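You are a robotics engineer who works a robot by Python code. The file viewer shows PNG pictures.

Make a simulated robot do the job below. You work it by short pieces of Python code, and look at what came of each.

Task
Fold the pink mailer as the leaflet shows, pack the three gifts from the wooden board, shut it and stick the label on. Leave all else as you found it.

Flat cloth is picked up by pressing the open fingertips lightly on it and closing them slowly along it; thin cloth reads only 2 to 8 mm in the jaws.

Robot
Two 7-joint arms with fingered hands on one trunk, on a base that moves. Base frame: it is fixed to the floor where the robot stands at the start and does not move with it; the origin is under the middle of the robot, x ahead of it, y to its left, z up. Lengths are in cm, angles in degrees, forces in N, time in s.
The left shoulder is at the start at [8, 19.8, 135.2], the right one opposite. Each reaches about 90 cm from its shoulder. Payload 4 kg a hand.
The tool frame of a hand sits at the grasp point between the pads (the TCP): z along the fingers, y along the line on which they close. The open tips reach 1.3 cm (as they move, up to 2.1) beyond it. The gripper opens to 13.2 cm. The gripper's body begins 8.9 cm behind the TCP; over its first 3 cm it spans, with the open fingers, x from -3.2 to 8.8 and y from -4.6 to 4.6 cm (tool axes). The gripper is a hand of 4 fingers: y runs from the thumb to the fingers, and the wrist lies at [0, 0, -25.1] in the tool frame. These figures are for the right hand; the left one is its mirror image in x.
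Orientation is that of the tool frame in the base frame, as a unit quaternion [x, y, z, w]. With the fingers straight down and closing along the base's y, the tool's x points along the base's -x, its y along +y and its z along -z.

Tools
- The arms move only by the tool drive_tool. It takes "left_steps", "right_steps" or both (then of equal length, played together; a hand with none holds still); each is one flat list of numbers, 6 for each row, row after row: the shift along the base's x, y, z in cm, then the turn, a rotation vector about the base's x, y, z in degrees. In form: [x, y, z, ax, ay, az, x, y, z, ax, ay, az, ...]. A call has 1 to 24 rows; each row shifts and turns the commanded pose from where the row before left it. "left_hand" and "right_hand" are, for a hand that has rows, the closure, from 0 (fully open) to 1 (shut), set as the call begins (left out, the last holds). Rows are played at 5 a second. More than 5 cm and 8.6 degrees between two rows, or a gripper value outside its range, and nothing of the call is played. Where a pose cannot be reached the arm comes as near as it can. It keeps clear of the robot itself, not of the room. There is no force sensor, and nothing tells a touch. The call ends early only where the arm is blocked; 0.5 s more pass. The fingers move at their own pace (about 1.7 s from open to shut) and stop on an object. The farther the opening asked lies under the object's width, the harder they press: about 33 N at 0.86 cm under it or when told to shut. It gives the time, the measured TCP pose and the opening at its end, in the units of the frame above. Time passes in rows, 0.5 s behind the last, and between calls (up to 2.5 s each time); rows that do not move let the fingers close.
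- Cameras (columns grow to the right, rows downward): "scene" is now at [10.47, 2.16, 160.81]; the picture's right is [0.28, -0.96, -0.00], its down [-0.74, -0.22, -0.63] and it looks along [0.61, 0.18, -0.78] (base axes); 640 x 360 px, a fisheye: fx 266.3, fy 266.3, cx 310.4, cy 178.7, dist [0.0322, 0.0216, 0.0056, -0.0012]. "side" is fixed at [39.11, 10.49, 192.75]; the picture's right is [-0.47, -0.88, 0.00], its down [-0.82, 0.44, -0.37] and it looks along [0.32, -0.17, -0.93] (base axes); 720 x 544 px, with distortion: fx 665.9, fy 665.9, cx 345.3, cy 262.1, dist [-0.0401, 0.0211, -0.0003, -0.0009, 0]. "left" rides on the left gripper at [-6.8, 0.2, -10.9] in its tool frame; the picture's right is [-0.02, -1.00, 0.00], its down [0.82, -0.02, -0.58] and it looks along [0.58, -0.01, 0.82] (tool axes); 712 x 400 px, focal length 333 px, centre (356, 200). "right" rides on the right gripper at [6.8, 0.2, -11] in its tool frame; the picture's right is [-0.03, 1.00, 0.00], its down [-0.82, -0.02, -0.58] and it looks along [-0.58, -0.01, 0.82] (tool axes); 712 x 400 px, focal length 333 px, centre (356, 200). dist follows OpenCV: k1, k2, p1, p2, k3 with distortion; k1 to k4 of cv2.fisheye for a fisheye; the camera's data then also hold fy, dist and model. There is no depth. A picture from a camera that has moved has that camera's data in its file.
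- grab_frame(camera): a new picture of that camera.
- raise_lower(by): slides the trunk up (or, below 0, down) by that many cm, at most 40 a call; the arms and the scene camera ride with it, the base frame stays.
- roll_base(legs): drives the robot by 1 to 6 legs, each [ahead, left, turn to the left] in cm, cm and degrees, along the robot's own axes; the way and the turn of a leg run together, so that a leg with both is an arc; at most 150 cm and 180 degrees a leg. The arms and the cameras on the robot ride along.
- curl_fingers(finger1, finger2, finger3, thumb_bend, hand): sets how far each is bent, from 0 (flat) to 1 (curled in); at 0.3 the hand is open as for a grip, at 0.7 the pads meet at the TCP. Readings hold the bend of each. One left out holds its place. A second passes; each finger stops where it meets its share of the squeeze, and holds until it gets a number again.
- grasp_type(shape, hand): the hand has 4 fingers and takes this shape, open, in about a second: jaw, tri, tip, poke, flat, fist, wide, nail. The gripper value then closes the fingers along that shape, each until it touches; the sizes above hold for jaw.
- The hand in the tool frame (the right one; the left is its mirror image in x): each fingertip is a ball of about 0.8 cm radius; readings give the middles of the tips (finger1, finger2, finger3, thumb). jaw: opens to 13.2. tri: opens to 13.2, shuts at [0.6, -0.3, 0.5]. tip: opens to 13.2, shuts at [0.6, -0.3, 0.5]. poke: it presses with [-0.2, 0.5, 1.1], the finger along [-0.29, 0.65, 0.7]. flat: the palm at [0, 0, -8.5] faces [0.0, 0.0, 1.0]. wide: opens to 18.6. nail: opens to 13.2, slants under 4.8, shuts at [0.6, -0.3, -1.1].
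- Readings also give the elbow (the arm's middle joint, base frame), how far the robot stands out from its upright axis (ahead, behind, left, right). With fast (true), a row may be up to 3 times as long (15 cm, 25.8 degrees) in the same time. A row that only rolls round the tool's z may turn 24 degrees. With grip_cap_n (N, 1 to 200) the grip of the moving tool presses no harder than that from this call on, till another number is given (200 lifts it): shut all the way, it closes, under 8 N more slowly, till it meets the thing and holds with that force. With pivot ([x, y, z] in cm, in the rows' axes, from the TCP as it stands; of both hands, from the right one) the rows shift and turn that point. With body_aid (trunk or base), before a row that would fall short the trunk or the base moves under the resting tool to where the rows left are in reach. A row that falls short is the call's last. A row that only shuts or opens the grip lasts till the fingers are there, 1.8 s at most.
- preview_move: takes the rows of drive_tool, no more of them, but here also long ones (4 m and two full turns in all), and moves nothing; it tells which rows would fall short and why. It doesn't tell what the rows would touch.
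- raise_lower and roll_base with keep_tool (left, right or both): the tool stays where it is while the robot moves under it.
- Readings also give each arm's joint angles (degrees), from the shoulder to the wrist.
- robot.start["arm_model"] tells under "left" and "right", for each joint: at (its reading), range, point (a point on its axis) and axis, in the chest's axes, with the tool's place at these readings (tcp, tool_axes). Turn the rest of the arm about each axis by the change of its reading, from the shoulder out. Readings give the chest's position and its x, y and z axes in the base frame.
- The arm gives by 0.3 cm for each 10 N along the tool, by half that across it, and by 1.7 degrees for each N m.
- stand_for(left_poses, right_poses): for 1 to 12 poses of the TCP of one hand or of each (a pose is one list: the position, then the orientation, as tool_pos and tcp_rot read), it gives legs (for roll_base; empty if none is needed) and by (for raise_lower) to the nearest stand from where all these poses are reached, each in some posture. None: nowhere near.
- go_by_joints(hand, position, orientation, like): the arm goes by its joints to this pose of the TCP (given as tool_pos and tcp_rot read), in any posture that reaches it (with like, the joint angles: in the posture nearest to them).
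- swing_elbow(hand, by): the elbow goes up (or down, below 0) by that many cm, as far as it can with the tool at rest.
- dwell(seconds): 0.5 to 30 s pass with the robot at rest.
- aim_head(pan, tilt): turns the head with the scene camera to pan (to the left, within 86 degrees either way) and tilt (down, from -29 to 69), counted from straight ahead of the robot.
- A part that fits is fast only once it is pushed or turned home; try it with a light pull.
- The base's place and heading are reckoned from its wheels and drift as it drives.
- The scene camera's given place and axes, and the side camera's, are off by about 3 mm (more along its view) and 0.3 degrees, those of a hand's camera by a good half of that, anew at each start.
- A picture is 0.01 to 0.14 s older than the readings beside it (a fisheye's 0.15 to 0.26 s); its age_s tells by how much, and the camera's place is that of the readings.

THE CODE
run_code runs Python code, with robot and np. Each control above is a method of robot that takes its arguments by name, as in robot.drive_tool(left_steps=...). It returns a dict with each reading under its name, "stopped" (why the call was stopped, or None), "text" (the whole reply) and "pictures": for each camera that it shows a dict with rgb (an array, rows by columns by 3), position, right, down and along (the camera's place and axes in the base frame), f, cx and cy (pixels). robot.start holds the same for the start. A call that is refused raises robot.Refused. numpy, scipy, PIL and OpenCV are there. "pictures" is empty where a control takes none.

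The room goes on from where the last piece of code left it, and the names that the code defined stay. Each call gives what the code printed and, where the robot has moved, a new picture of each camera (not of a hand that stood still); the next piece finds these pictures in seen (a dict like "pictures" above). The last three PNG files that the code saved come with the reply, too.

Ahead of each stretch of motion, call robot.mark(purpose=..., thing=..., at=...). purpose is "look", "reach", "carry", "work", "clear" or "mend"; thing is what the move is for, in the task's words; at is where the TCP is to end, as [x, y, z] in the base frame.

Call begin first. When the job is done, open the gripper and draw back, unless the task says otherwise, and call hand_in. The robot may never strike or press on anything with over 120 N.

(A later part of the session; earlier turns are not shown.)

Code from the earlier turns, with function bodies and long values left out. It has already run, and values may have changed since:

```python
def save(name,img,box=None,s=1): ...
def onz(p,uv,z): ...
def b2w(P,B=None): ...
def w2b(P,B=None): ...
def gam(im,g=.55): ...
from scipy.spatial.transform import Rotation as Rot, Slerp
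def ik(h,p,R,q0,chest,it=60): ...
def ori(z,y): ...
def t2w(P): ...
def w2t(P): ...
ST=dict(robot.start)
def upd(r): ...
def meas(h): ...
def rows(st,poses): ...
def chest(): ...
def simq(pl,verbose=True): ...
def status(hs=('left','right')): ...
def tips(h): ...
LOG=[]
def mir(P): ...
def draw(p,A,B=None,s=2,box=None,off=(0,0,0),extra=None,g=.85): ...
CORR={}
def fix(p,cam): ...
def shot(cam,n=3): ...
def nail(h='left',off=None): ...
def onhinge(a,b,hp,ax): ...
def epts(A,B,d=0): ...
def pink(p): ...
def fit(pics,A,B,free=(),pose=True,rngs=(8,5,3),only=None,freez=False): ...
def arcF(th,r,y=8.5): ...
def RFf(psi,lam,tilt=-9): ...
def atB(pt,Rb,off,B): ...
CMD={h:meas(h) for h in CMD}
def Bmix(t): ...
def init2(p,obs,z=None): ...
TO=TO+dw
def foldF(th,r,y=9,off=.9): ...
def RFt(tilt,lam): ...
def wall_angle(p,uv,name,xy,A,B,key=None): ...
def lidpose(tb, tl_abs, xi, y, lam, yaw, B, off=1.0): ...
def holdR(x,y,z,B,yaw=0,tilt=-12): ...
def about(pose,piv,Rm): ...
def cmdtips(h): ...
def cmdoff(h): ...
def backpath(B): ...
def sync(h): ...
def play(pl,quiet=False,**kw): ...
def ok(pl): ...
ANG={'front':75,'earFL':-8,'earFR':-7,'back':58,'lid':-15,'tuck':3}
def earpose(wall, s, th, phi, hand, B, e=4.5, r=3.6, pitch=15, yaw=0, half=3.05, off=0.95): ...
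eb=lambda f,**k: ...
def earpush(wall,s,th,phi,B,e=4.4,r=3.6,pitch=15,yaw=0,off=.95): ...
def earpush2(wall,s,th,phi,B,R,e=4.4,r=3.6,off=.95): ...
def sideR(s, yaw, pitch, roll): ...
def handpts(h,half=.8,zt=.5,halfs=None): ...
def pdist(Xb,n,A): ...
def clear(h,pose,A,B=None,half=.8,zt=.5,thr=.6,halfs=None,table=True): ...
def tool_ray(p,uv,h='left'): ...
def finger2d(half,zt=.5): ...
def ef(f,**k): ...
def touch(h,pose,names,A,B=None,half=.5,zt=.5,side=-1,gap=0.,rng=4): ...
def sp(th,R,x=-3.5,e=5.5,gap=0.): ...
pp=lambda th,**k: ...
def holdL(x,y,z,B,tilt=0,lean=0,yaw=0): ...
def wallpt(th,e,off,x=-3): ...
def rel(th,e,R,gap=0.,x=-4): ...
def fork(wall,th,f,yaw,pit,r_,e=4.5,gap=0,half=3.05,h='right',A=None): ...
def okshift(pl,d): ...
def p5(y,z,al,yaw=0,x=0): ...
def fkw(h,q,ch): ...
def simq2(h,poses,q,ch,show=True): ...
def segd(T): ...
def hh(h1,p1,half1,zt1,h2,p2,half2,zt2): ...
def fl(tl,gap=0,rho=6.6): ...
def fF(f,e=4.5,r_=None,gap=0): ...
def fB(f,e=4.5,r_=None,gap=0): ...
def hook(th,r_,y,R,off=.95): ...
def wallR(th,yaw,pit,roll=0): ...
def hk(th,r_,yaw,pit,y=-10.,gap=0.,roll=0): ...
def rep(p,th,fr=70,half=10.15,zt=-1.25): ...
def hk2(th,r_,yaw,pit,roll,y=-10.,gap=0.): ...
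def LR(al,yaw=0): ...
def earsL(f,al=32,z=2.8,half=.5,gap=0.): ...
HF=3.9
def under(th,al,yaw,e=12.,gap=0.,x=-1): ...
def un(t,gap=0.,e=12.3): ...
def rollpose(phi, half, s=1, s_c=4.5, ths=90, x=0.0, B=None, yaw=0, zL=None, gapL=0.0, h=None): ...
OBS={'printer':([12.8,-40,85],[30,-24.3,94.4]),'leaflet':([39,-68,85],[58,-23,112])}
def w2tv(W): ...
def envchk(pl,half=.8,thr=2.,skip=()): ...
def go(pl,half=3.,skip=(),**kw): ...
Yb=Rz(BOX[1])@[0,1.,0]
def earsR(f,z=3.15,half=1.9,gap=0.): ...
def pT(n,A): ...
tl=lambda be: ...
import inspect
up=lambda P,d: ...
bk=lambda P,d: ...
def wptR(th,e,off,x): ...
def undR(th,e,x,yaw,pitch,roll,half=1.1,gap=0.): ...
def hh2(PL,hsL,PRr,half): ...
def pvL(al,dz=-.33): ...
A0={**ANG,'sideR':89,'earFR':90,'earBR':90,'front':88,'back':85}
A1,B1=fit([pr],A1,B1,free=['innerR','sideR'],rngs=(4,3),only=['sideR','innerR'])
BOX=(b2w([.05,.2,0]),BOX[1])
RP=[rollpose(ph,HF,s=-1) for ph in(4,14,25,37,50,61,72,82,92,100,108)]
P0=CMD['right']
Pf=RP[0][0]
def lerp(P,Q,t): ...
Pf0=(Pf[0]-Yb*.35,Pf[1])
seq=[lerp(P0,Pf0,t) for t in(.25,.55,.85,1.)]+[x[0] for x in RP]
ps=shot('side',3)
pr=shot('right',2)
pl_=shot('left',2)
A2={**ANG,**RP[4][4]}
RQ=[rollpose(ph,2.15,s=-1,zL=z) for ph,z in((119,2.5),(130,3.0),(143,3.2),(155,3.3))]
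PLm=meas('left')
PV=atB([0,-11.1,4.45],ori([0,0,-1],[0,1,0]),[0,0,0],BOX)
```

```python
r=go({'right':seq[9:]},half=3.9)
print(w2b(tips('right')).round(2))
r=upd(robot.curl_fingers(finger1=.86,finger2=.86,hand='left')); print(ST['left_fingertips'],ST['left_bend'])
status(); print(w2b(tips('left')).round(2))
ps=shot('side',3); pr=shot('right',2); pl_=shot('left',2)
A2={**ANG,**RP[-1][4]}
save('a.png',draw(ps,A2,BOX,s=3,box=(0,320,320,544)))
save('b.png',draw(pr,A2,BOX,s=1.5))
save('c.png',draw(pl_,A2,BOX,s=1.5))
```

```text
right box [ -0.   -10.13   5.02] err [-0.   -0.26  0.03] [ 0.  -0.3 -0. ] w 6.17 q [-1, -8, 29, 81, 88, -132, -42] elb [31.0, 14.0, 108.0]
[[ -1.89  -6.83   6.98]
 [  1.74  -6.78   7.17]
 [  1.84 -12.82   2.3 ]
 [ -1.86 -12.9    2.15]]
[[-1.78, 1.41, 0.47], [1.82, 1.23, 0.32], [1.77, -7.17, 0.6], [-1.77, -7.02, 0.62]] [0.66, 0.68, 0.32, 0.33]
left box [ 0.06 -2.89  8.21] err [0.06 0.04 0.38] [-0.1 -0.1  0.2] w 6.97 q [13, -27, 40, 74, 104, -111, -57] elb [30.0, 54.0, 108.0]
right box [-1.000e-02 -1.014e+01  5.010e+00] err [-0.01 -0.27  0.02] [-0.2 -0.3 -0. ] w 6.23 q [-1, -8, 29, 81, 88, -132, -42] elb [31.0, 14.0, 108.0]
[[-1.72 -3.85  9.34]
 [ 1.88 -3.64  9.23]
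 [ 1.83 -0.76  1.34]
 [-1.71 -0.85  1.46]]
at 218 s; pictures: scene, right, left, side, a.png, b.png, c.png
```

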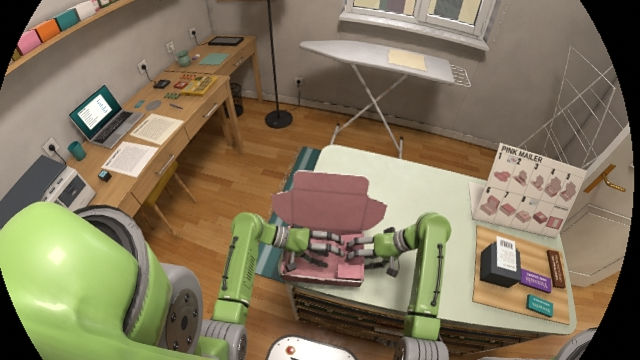

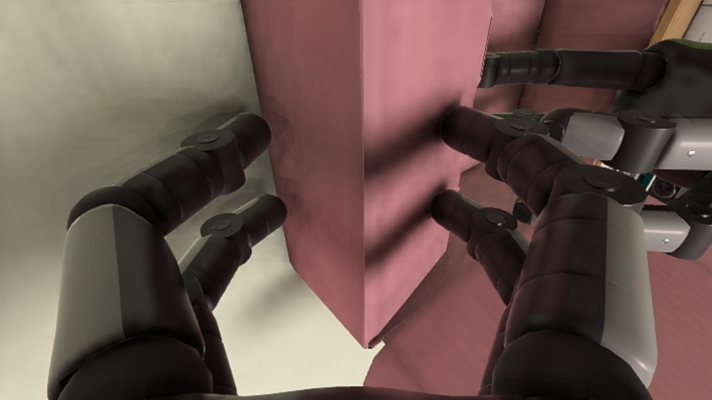

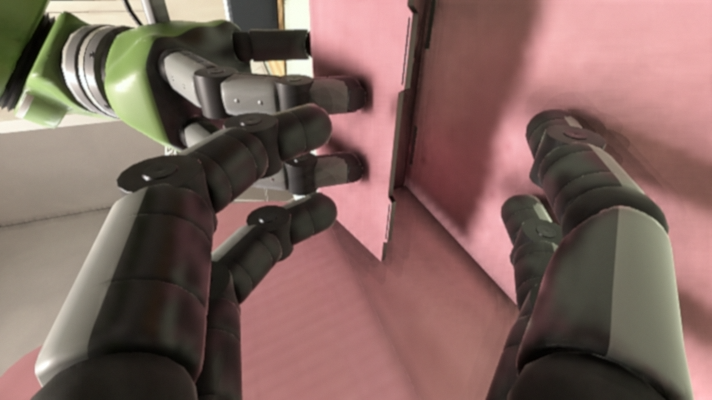

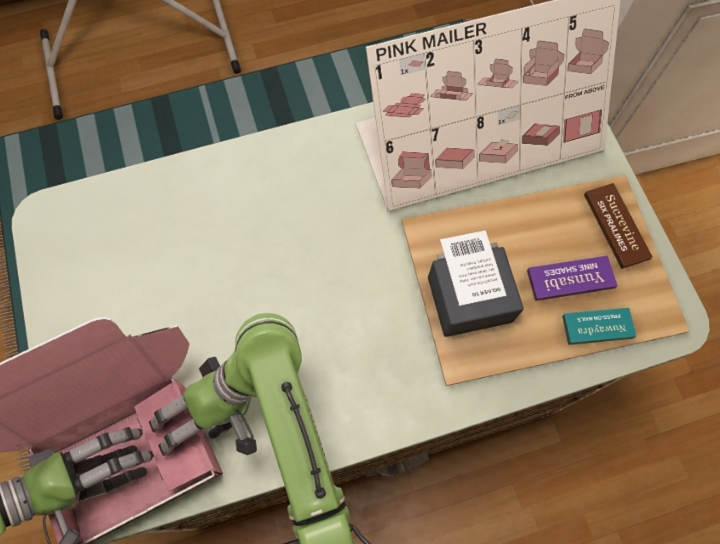

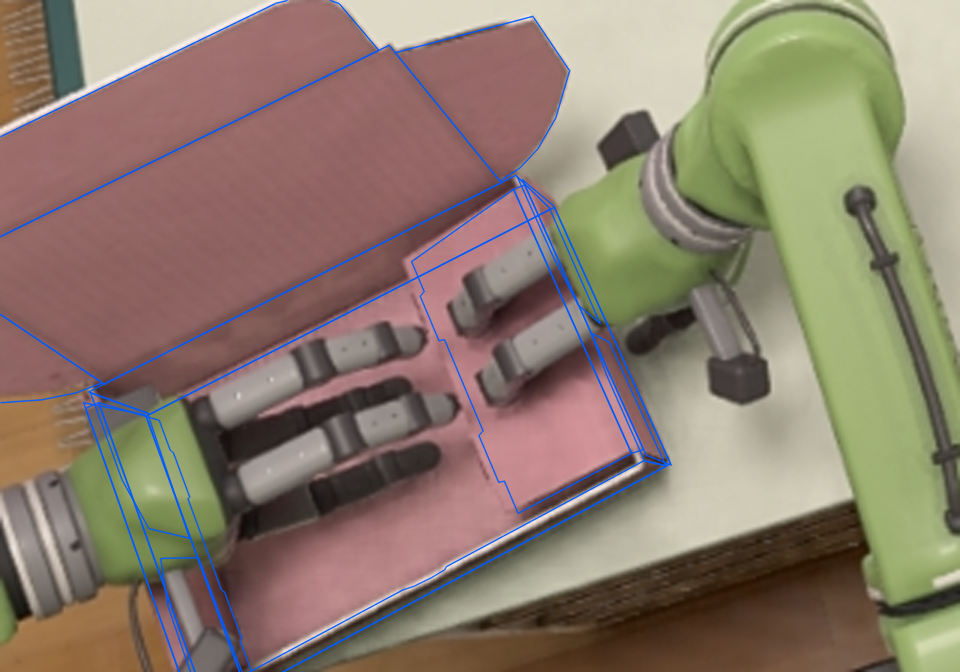

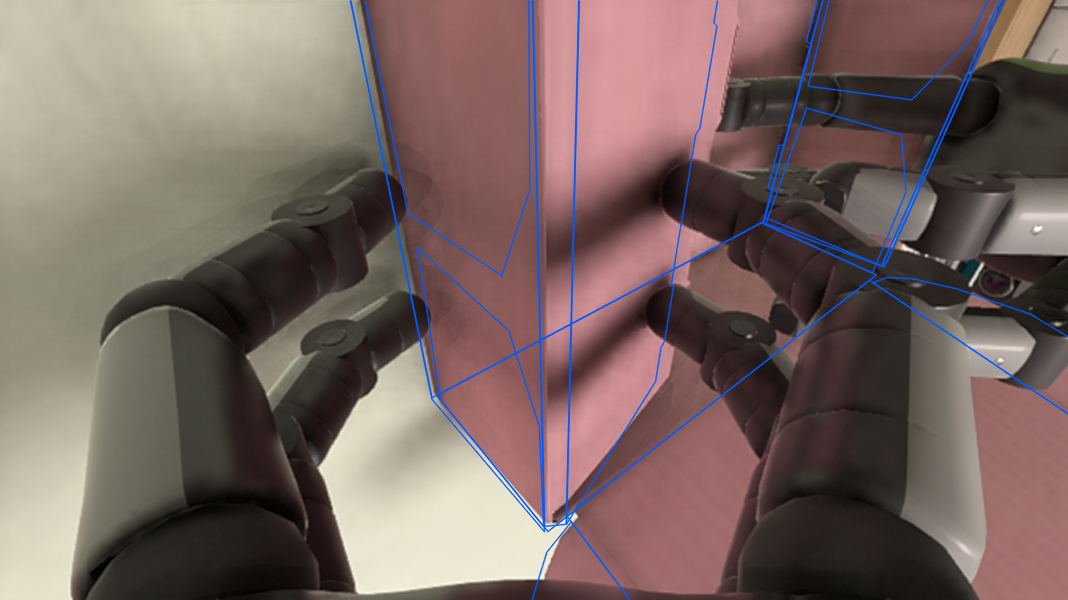

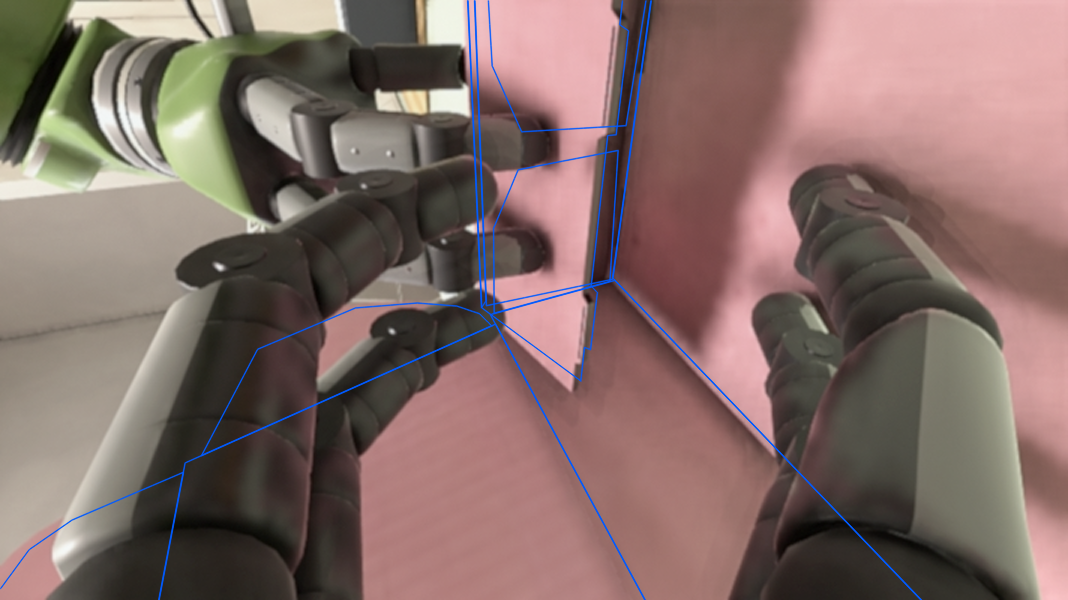

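```python
P0=CMD['right']
s2=[lerp(P0,RQ[0][0],.4),lerp(P0,RQ[0][0],.9),lerp(RQ[0][0],RQ[1][0],.5),RQ[1][0]]
r=go({'right':s2},half=3.,right_hand=.76,grip_cap_n=7)
print(w2b(tips('right')).round(2)); print(ST['left_fingertips'],ST['left_bend']); status(['left'])
ps=shot('side',3); pr=shot('right',2); pl_=shot('left',2)
A2={**ANG,**RQ[1][4]}
save('b.png',draw(pr,A2,BOX,s=1.5))
save('c.png',draw(pl_,A2,BOX,s=1.5))
```

```text
right box [-0.01 -9.9   4.65] err [-0.01  0.05  0.02] [-0.1 -0.2 -0.1] w 4.41 q [-12, -9, 32, 85, 71, -134, -32] elb [30.0, 16.0, 108.0]
[[ -1.79  -6.76   5.36]
 [  1.75  -6.73   5.38]
 [  1.76 -12.21   3.42]
 [ -1.77 -12.37   3.35]]
[[-1.72, 1.02, 0.4], [1.77, 0.8, 0.06], [1.77, -7.17, 0.6], [-1.8, -7.0, 0.73]] [0.7, 0.71, 0.32, 0.33]
left box [ 0.08 -2.87  8.2 ] err [0.08 0.06 0.37] [-0.1  0.1  0.1] w 6.52 q [13, -27, 40, 74, 104, -111, -57] elb [30.0, 54.0, 108.0]
at 219 s; pictures: scene, right, left, side, b.png, c.png
```

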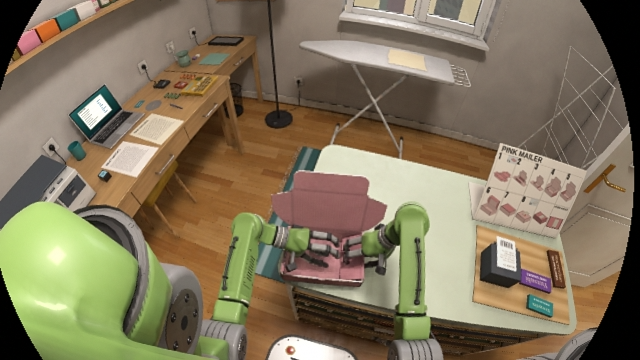

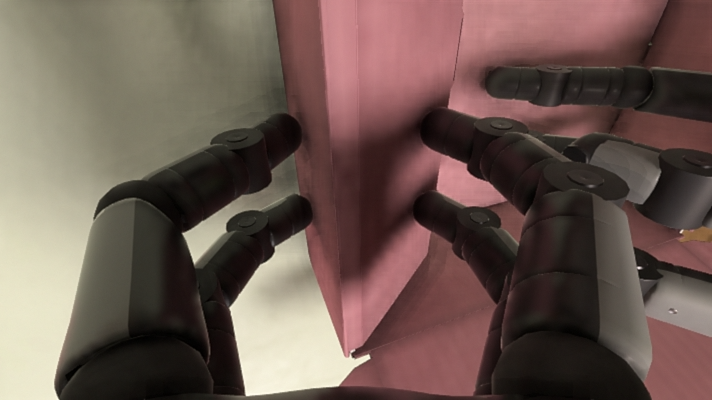

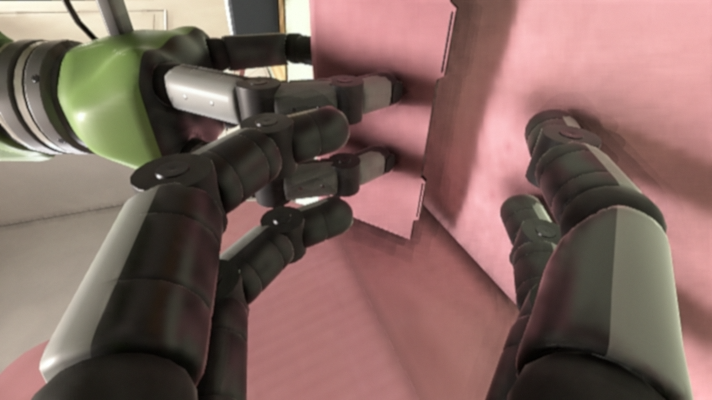

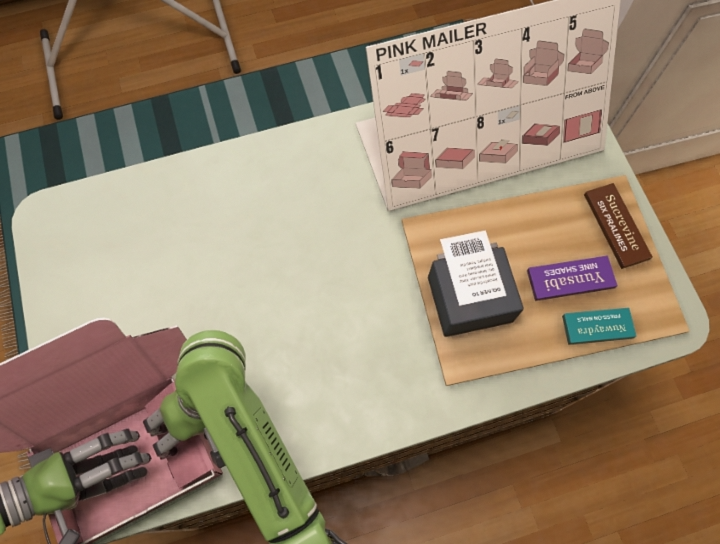

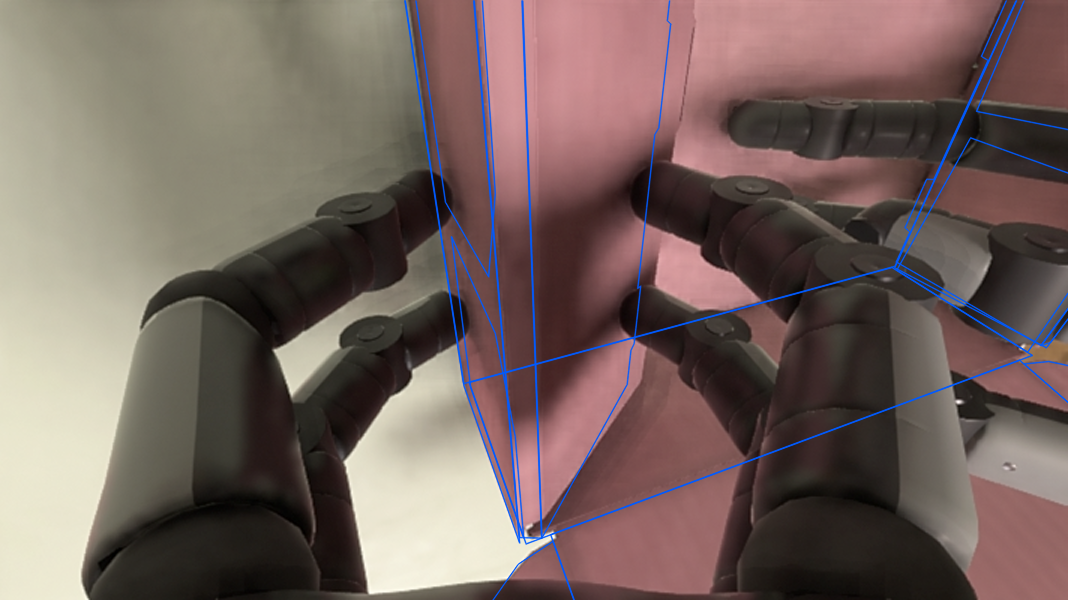

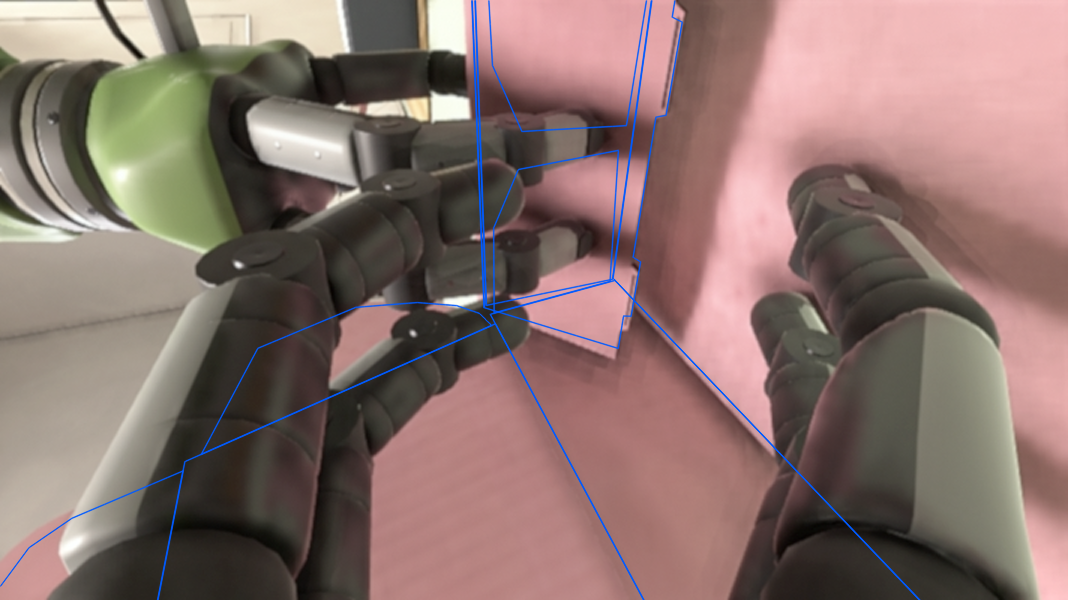

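```python
PLm=meas('left'); hsL={'f1':(1.,.4),'f2':(.8,.1)}
RQ2=[rollpose(ph,2.15,s=-1,zL=z) for ph,z in((138,3.0),(147,2.9),(155,2.9),(165,3.1),(172,3.3))]
for x in RQ2: print(w2b(x[0][0]).round(2),round(x[1]),round(x[3],2),hh2(PLm,hsL,x[0],x[3]))
PV=atB([0,-11.0,4.45],ori([0,0,-1],[0,1,0]),[0,0,0],BOX); print(hh2(PLm,hsL,PV,1.3))
simq({'right':[x[0] for x in RQ2]+[PV]})
```

```text
[  0.   -10.08   4.35] 16 2.79 ('f1T', 'f1m', 0.8)
[  0.   -10.27   4.01] 12 2.51 ('f1T', 'f1p', 0.7)
[  0.   -10.46   3.78] 7 2.24 ('f1T', 'f1p', 0.6)
[  0.   -10.72   3.64] -2 1.89 ('f1T', 'f1p', 0.6)
[  0.  -10.9   3.6] -10 1.66 ('f1T', 'f1p', 0.2)
('f1T', 'f1p', 1.2)
right n 6 ikerr 0.01 end [ -24.   -8.   33.   84.   55. -141.  -22.] min [ -30.   -9.   31.   81.   45. -142.  -31.] max [ -15.   -5.   33.   85.   67. -135.  -18.]
at 219 s; pictures: none, as the robot has not moved
```

```python
RQ3=[rollpose(ph,2.15,s=-1,zL=z,s_c=sc) for ph,z,sc in((138,3.1,4.4),(147,3.2,4.25),(155,3.3,4.1))]
for x in RQ3: print(w2b(x[0][0]).round(2),round(x[1]),round(x[3],2),hh2(PLm,hsL,x[0],x[3]))
r=go({'right':[x[0] for x in RQ3]+[RQ3[-1][0]]},half=2.2,right_hand=.85)
print(w2b(tips('right')).round(2))
pl_=shot('left',2); save('a.png',draw(pl_,{**ANG,**RQ3[-1][4]},BOX,s=1.5))
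if not r['bad'] and ST['right_width']<3.6:
    P0=CMD['right']
    r=go({'right':[lerp(P0,PV,t) for t in(.3,.65,1,1,1)]},half=1.3,right_hand=1,grip_cap_n=26)
    print(w2b(tips('right')).round(2)); status(['left'])
pr=shot('right',2); pl_=shot('left',2)
A2={**ANG,'sideR':90,'spineR':90,'innerR':90}
save('b.png',gam(pr['rgb'],.7),s=1.5)
save('c.png',gam(pl_['rgb'],.7),box=(250,0,550,300),s=3)
```

```text
[ -0.   -10.11   4.44] 16 2.75 ('f1T', 'f1m', 0.9)
[  0.   -10.33   4.26] 11 2.43 ('f1T', 'f1p', 0.8)
[  0.   -10.54   4.16] 7 2.15 ('f1T', 'f1p', 0.7)
right box [ 1.000e-02 -1.058e+01  4.060e+00] err [ 0.01 -0.03 -0.1 ] [-0.2 -0.  -0.1] w 3.01 q [-20, -8, 33, 85, 59, -138, -26] elb [31.0, 17.0, 108.0]
[[ -1.76  -8.15   3.98]
 [  1.83  -8.13   3.91]
 [  1.82 -12.43   3.53]
 [ -1.77 -12.33   3.43]]
right box [  0.17 -11.05   4.38] err [ 0.17 -0.05 -0.07] [ 0.3 -0.1  0. ] w 2.07 q [-23, -8, 34, 84, 55, -140, -23] elb [31.0, 17.0, 109.0]
[[ -1.7   -9.43   4.13]
 [  2.05  -9.4    4.11]
 [  1.92 -12.32   4.14]
 [ -1.64 -12.39   3.94]]
left box [ 0.09 -2.85  8.24] err [0.09 0.08 0.41] [ 0. -0.  0.] w 4.54 q [13, -27, 40, 74, 104, -111, -57] elb [30.0, 54.0, 108.0]
at 222 s; pictures: scene, right, left, side, a.png, b.png, c.png
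```

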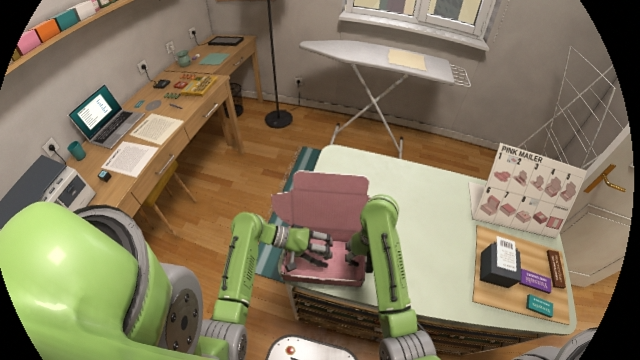

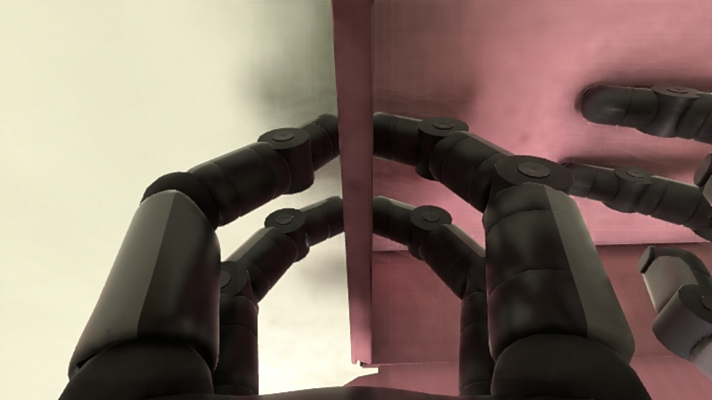

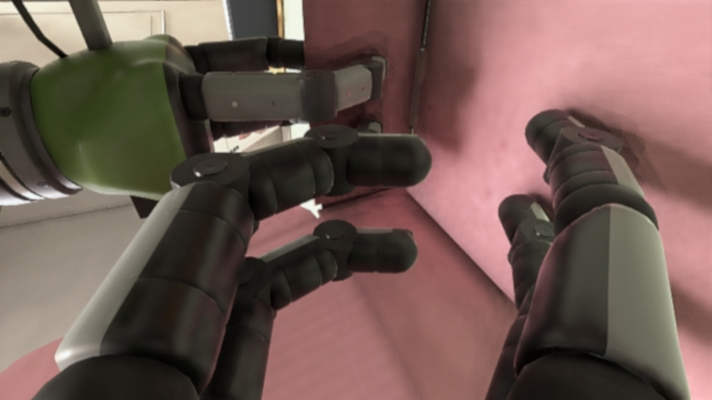

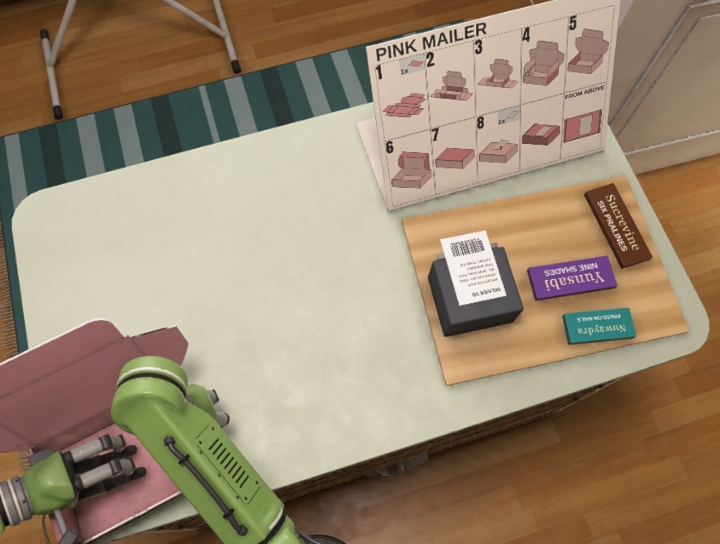

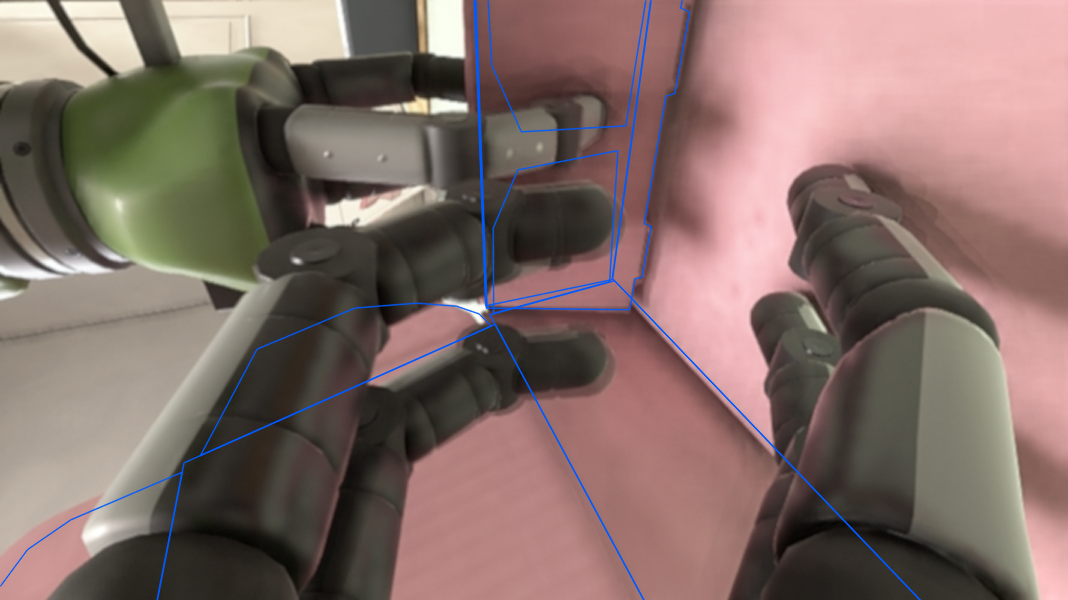

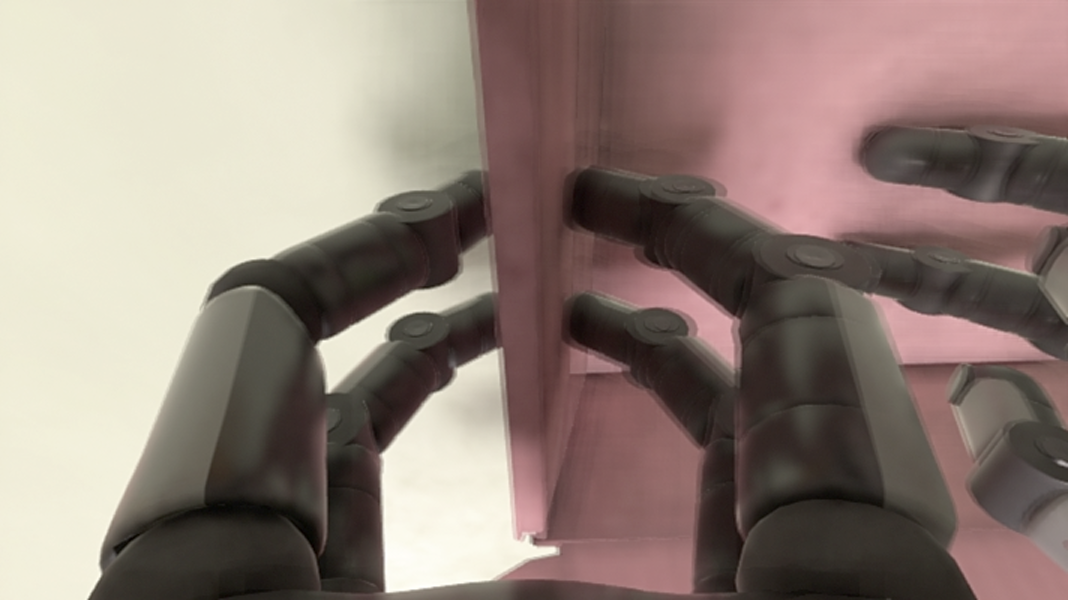

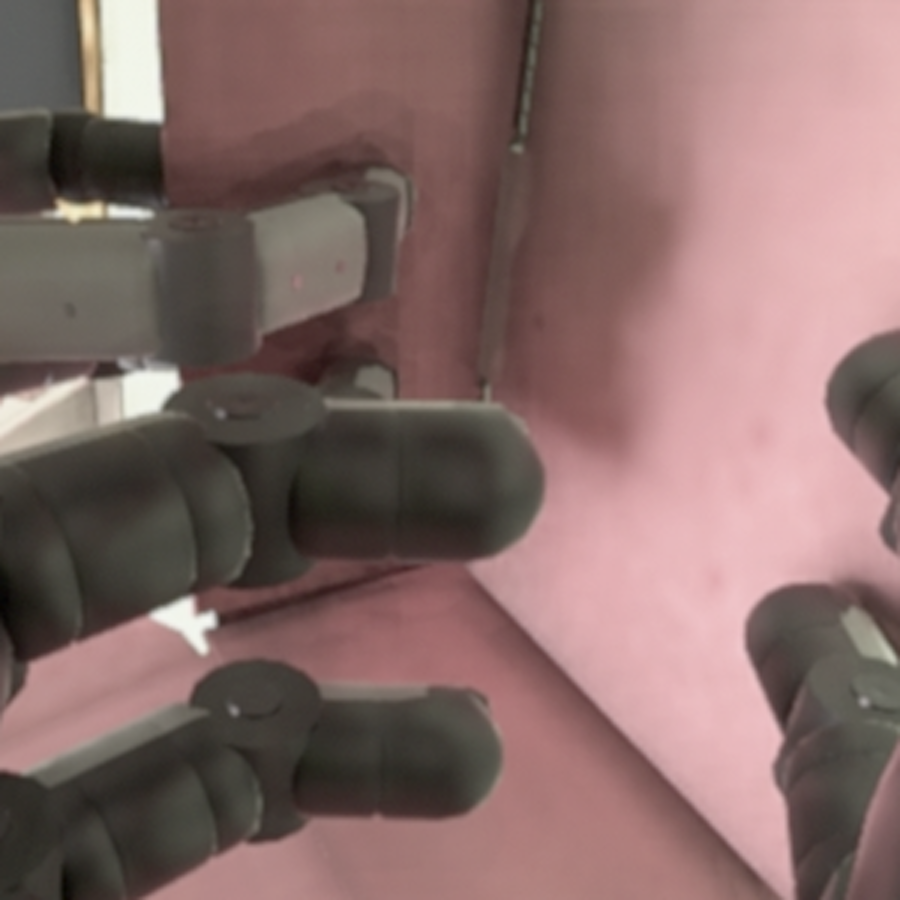

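```python
pr=shot('right',3); pl_=shot('left',3)
save('b.png',gam(pr['rgb'],.7),s=1.5)
save('c.png',gam(pl_['rgb'],.7),box=(300,0,500,220),s=4)
print(LOG[-1][:300])
```

```text
clock: 222.0
left_tool_pos: [60.61, 32.47, 94.09]
left_tcp_rot: [0.829, 0.004, 0.003, 0.559]
left_width: 4.54
left_shape: fingers
left_bend: [0.86, 0.86, 0.32, 0.29]
left_fingertips: [[-1.77, -1.58, -1.84], [1.83, -1.57, -1.93], [1.81, -6.93, 0.61], [-1.81, -6.94, 0.63]]
left_joint angles: [13.1, -2
at 222 s; pictures: b.png, c.png
```

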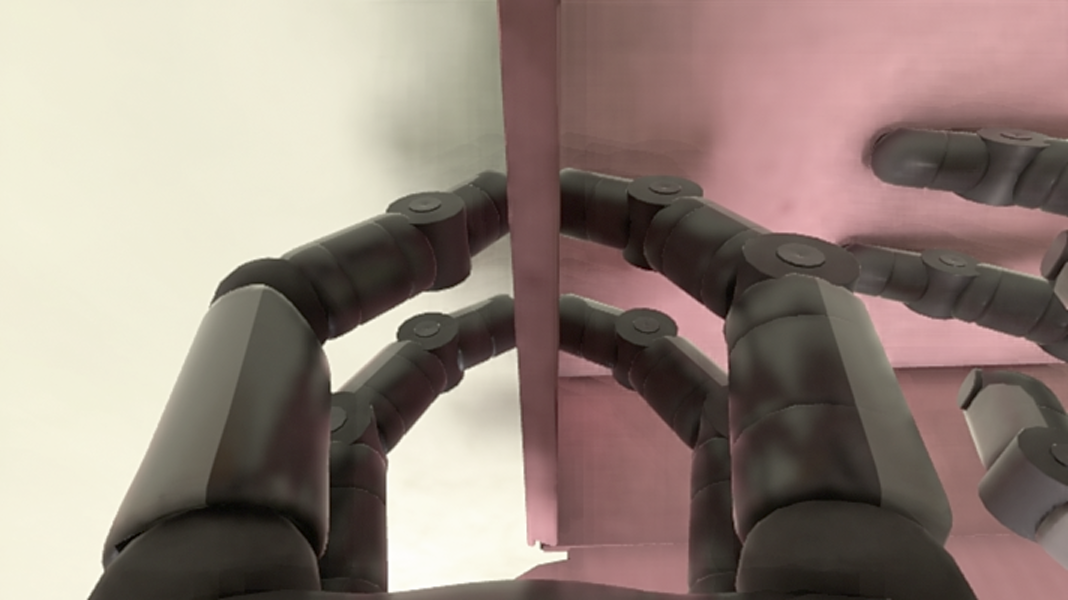

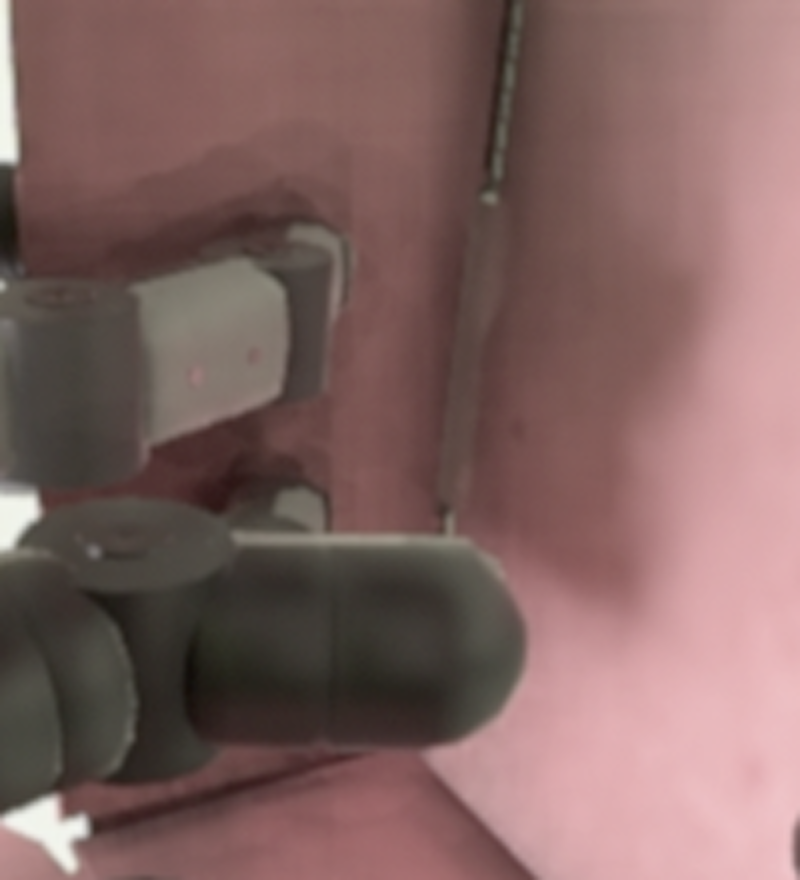

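```python
pb0=pl_
r=go({'right':[up(PV,-.3),up(PV,-.65),up(PV,-1.0),up(PV,-1.15),up(PV,-1.15)]},half=1.3)
print(w2b(tips('right')).round(2)); status(['left'])
pr=shot('right',3); pl_=shot('left',3)
save('b.png',gam(pr['rgb'],.7),s=1.5)
save('c.png',gam(pl_['rgb'],.7),box=(300,0,500,220),s=4)
```

```text
right box [ -0.   -11.25   3.86] err [-0.   -0.25  0.56] [-0.  -0.2  0. ] w 1.54 q [-23, -7, 32, 84, 53, -139, -24] elb [31.0, 17.0, 109.0]
[[ -1.82 -10.15   3.75]
 [  1.79 -10.13   3.73]
 [  1.85 -12.02   3.64]
 [ -1.81 -11.94   3.62]]
left box [ 0.02 -2.77  8.03] err [0.02 0.15 0.2 ] [ 0.2 -0.4  0.1] w 4.61 q [13, -27, 40, 74, 104, -111, -58] elb [30.0, 54.0, 108.0]
at 224 s; pictures: scene, right, side, b.png, c.png
```

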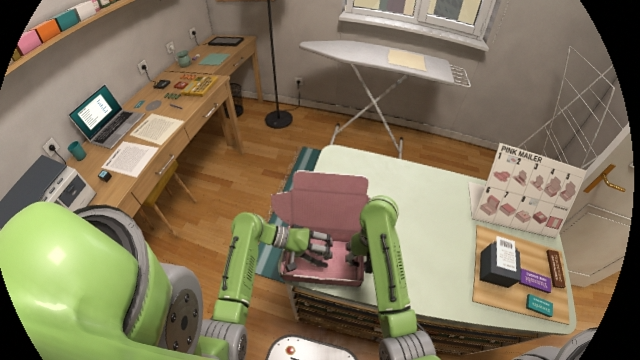

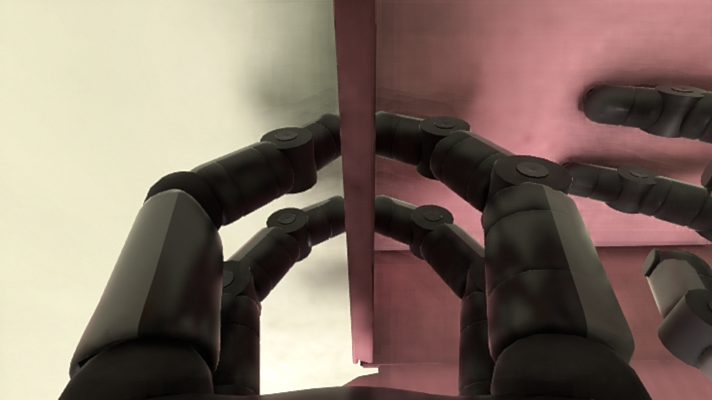

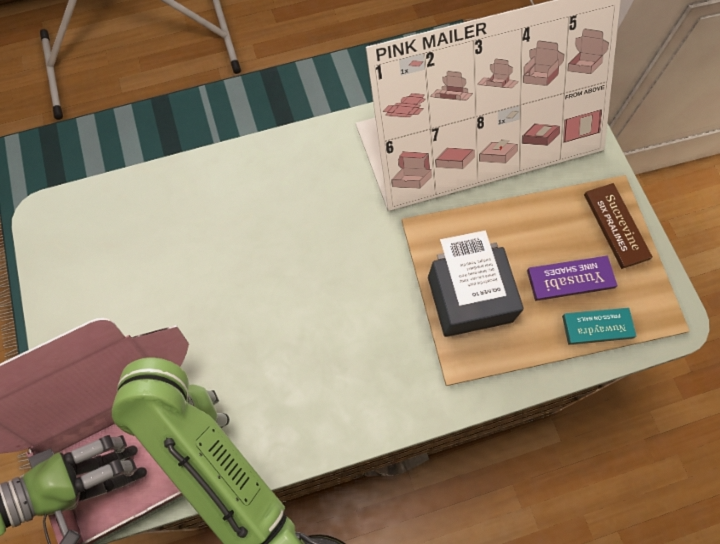

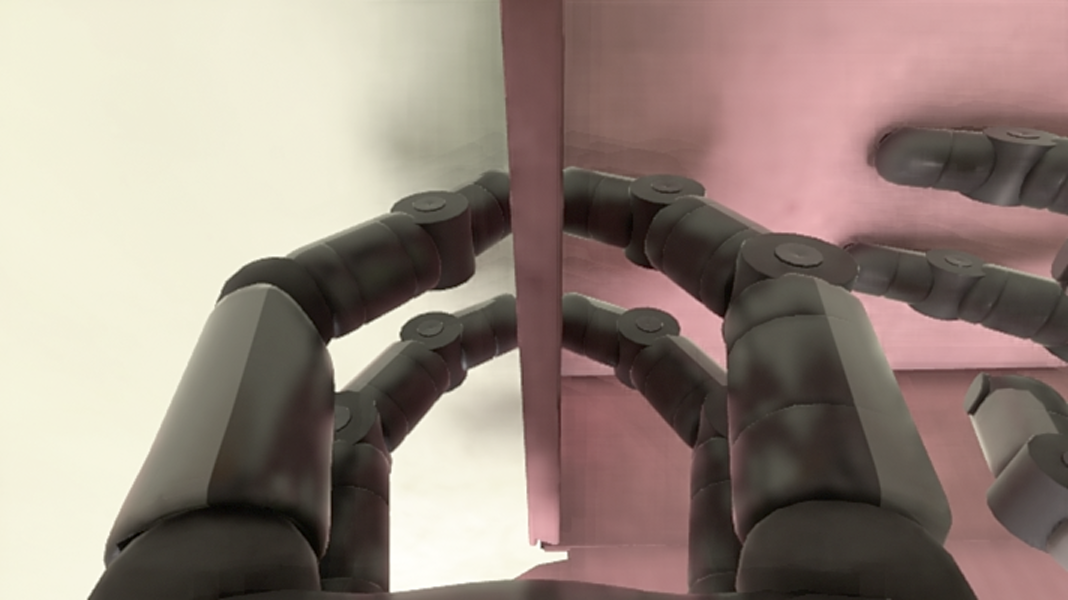

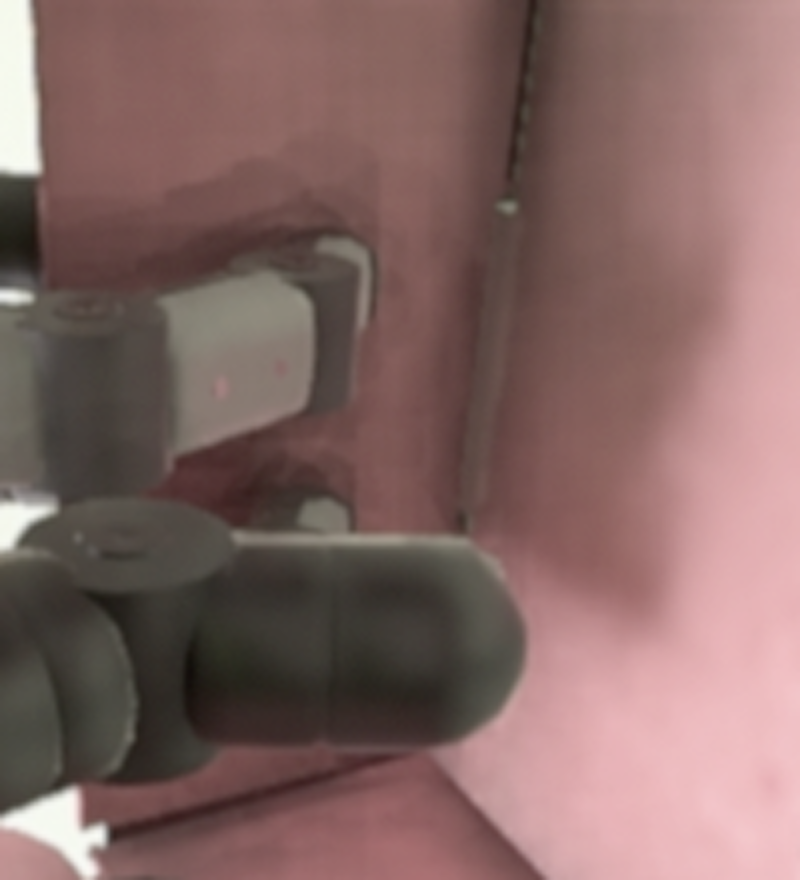

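```python
Pn=atB([0,-11.2,3.85],ori([0,0,-1],[0,1,0]),[0,0,0],BOX)
r=go({'right':[Pn]*6},half=1.3,right_hand=1,grip_cap_n=1.5)
print(w2b(tips('right')).round(2)); status(['left'])
pr=shot('right',3); pl_=shot('left',3)
save('b.png',gam(pr['rgb'],.7),s=1.5)
save('c.png',gam(pl_['rgb'],.7),box=(300,0,500,220),s=4)
```

```text
right box [ -0.   -11.37   3.76] err [-0.   -0.17 -0.09] [0.  0.1 0. ] w 1.16 q [-23, -8, 33, 84, 54, -139, -24] elb [31.0, 17.0, 109.0]
[[ -1.78  -9.84   3.37]
 [  1.84  -9.8    3.41]
 [  1.72 -12.44   3.4 ]
 [ -1.82 -12.42   3.33]]
left box [ 0.16 -2.71  8.15] err [0.16 0.22 0.32] [0.  0.1 0.1] w 4.58 q [13, -27, 40, 74, 104, -111, -57] elb [30.0, 54.0, 108.0]
at 225 s; pictures: scene, right, side, b.png, c.png
```

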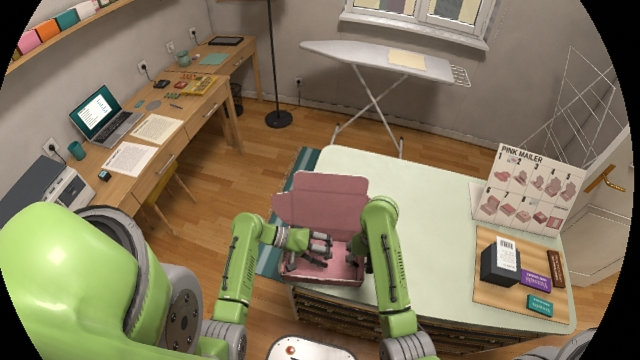

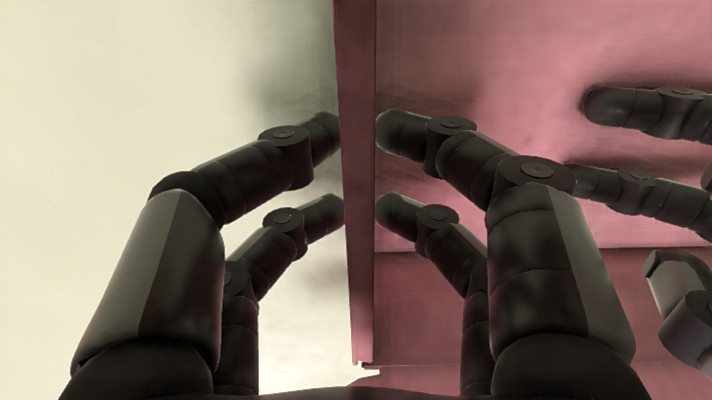

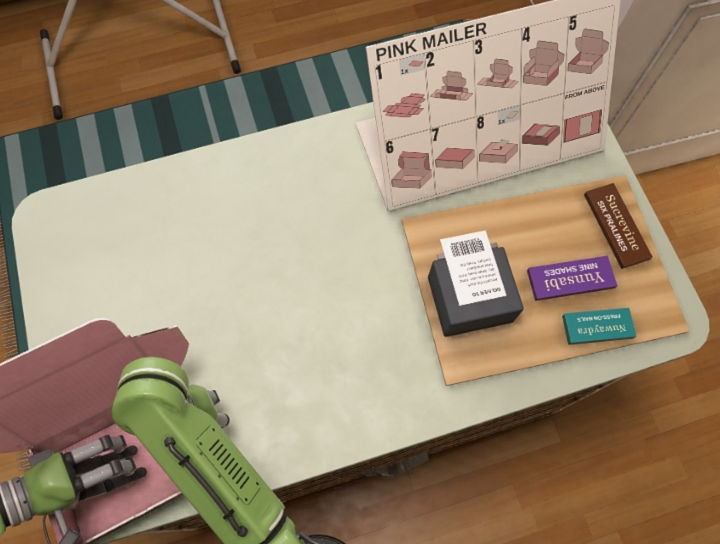

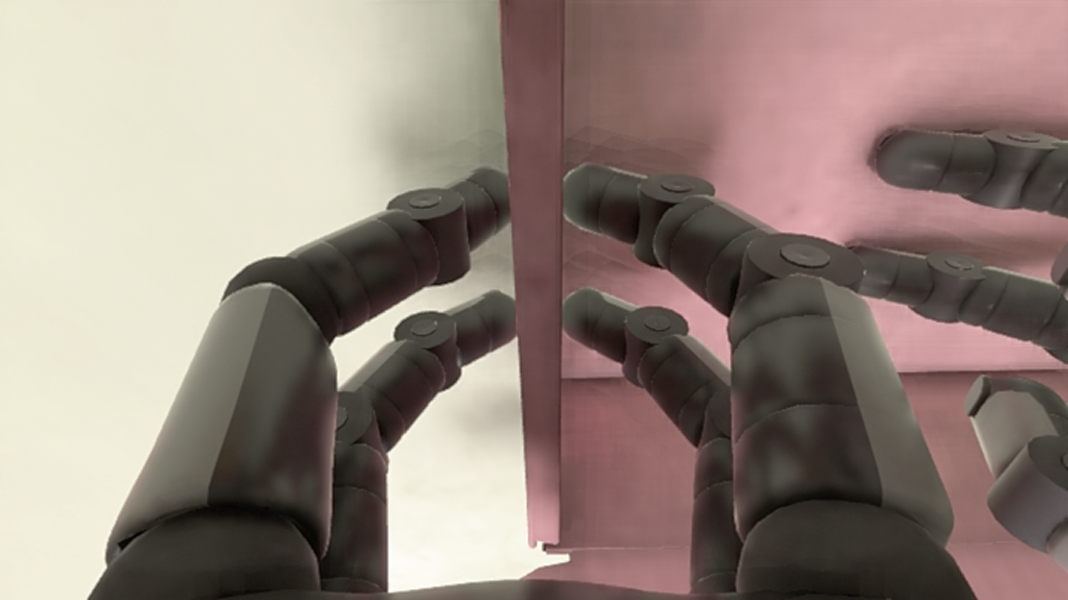

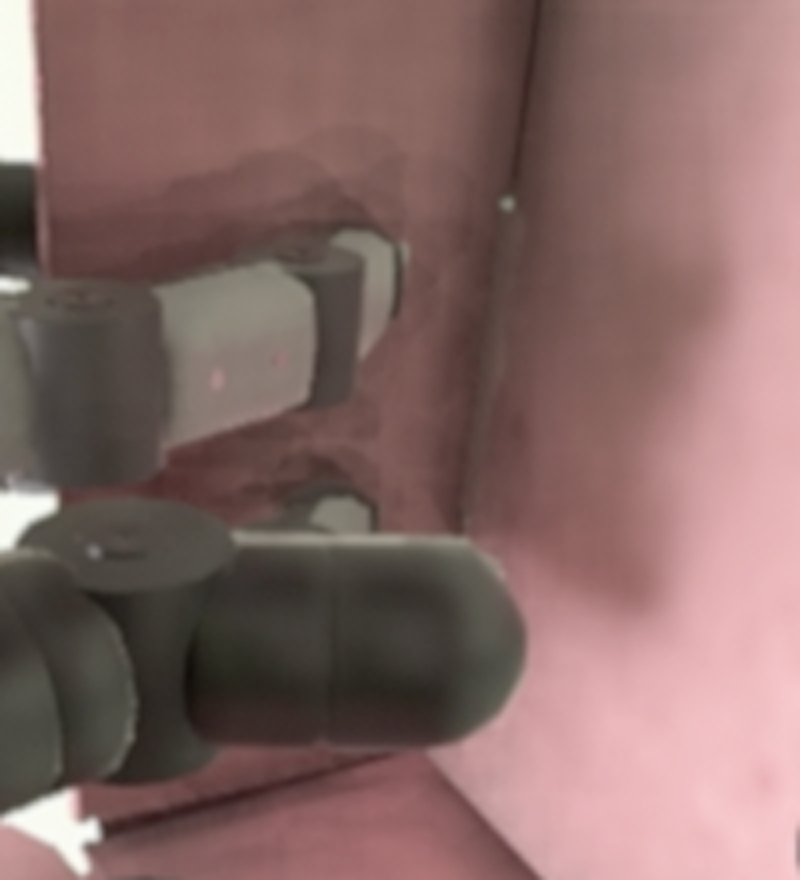

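```python
ANG.update(sideR=90,spineR=90,innerR=90,earFR=90,earBR=90)
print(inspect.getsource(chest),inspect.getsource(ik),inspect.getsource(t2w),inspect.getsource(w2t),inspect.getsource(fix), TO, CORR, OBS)
print(w2t(chest()[0]),np.degrees(chest()[1]), w2t(BOX[0]))
print(ST['stands out'])
```

```text
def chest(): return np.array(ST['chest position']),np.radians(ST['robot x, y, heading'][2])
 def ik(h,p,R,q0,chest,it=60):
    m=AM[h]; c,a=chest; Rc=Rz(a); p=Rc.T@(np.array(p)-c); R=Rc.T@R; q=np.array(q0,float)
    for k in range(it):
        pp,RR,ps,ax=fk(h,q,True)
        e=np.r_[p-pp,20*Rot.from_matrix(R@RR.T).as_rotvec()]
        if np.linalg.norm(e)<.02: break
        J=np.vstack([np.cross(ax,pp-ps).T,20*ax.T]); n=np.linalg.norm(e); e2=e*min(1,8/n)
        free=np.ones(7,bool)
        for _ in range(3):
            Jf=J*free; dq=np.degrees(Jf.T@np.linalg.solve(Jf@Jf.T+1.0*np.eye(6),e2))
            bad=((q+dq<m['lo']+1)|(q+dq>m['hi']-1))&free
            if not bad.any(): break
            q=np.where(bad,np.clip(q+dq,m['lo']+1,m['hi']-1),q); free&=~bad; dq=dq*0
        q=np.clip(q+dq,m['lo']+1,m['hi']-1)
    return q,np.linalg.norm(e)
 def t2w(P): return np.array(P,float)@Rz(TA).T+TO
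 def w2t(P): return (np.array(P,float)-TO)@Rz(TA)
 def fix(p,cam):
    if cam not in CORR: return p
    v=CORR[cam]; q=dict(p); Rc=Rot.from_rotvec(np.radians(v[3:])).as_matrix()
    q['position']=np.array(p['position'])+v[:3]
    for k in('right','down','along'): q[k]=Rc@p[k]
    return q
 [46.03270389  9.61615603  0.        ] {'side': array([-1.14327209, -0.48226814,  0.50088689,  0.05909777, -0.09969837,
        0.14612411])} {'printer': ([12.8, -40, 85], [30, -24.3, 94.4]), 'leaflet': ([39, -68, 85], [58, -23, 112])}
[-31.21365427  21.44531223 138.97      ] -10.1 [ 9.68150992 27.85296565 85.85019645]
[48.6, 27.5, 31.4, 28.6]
at 225 s; pictures: none, as the robot has not moved
```

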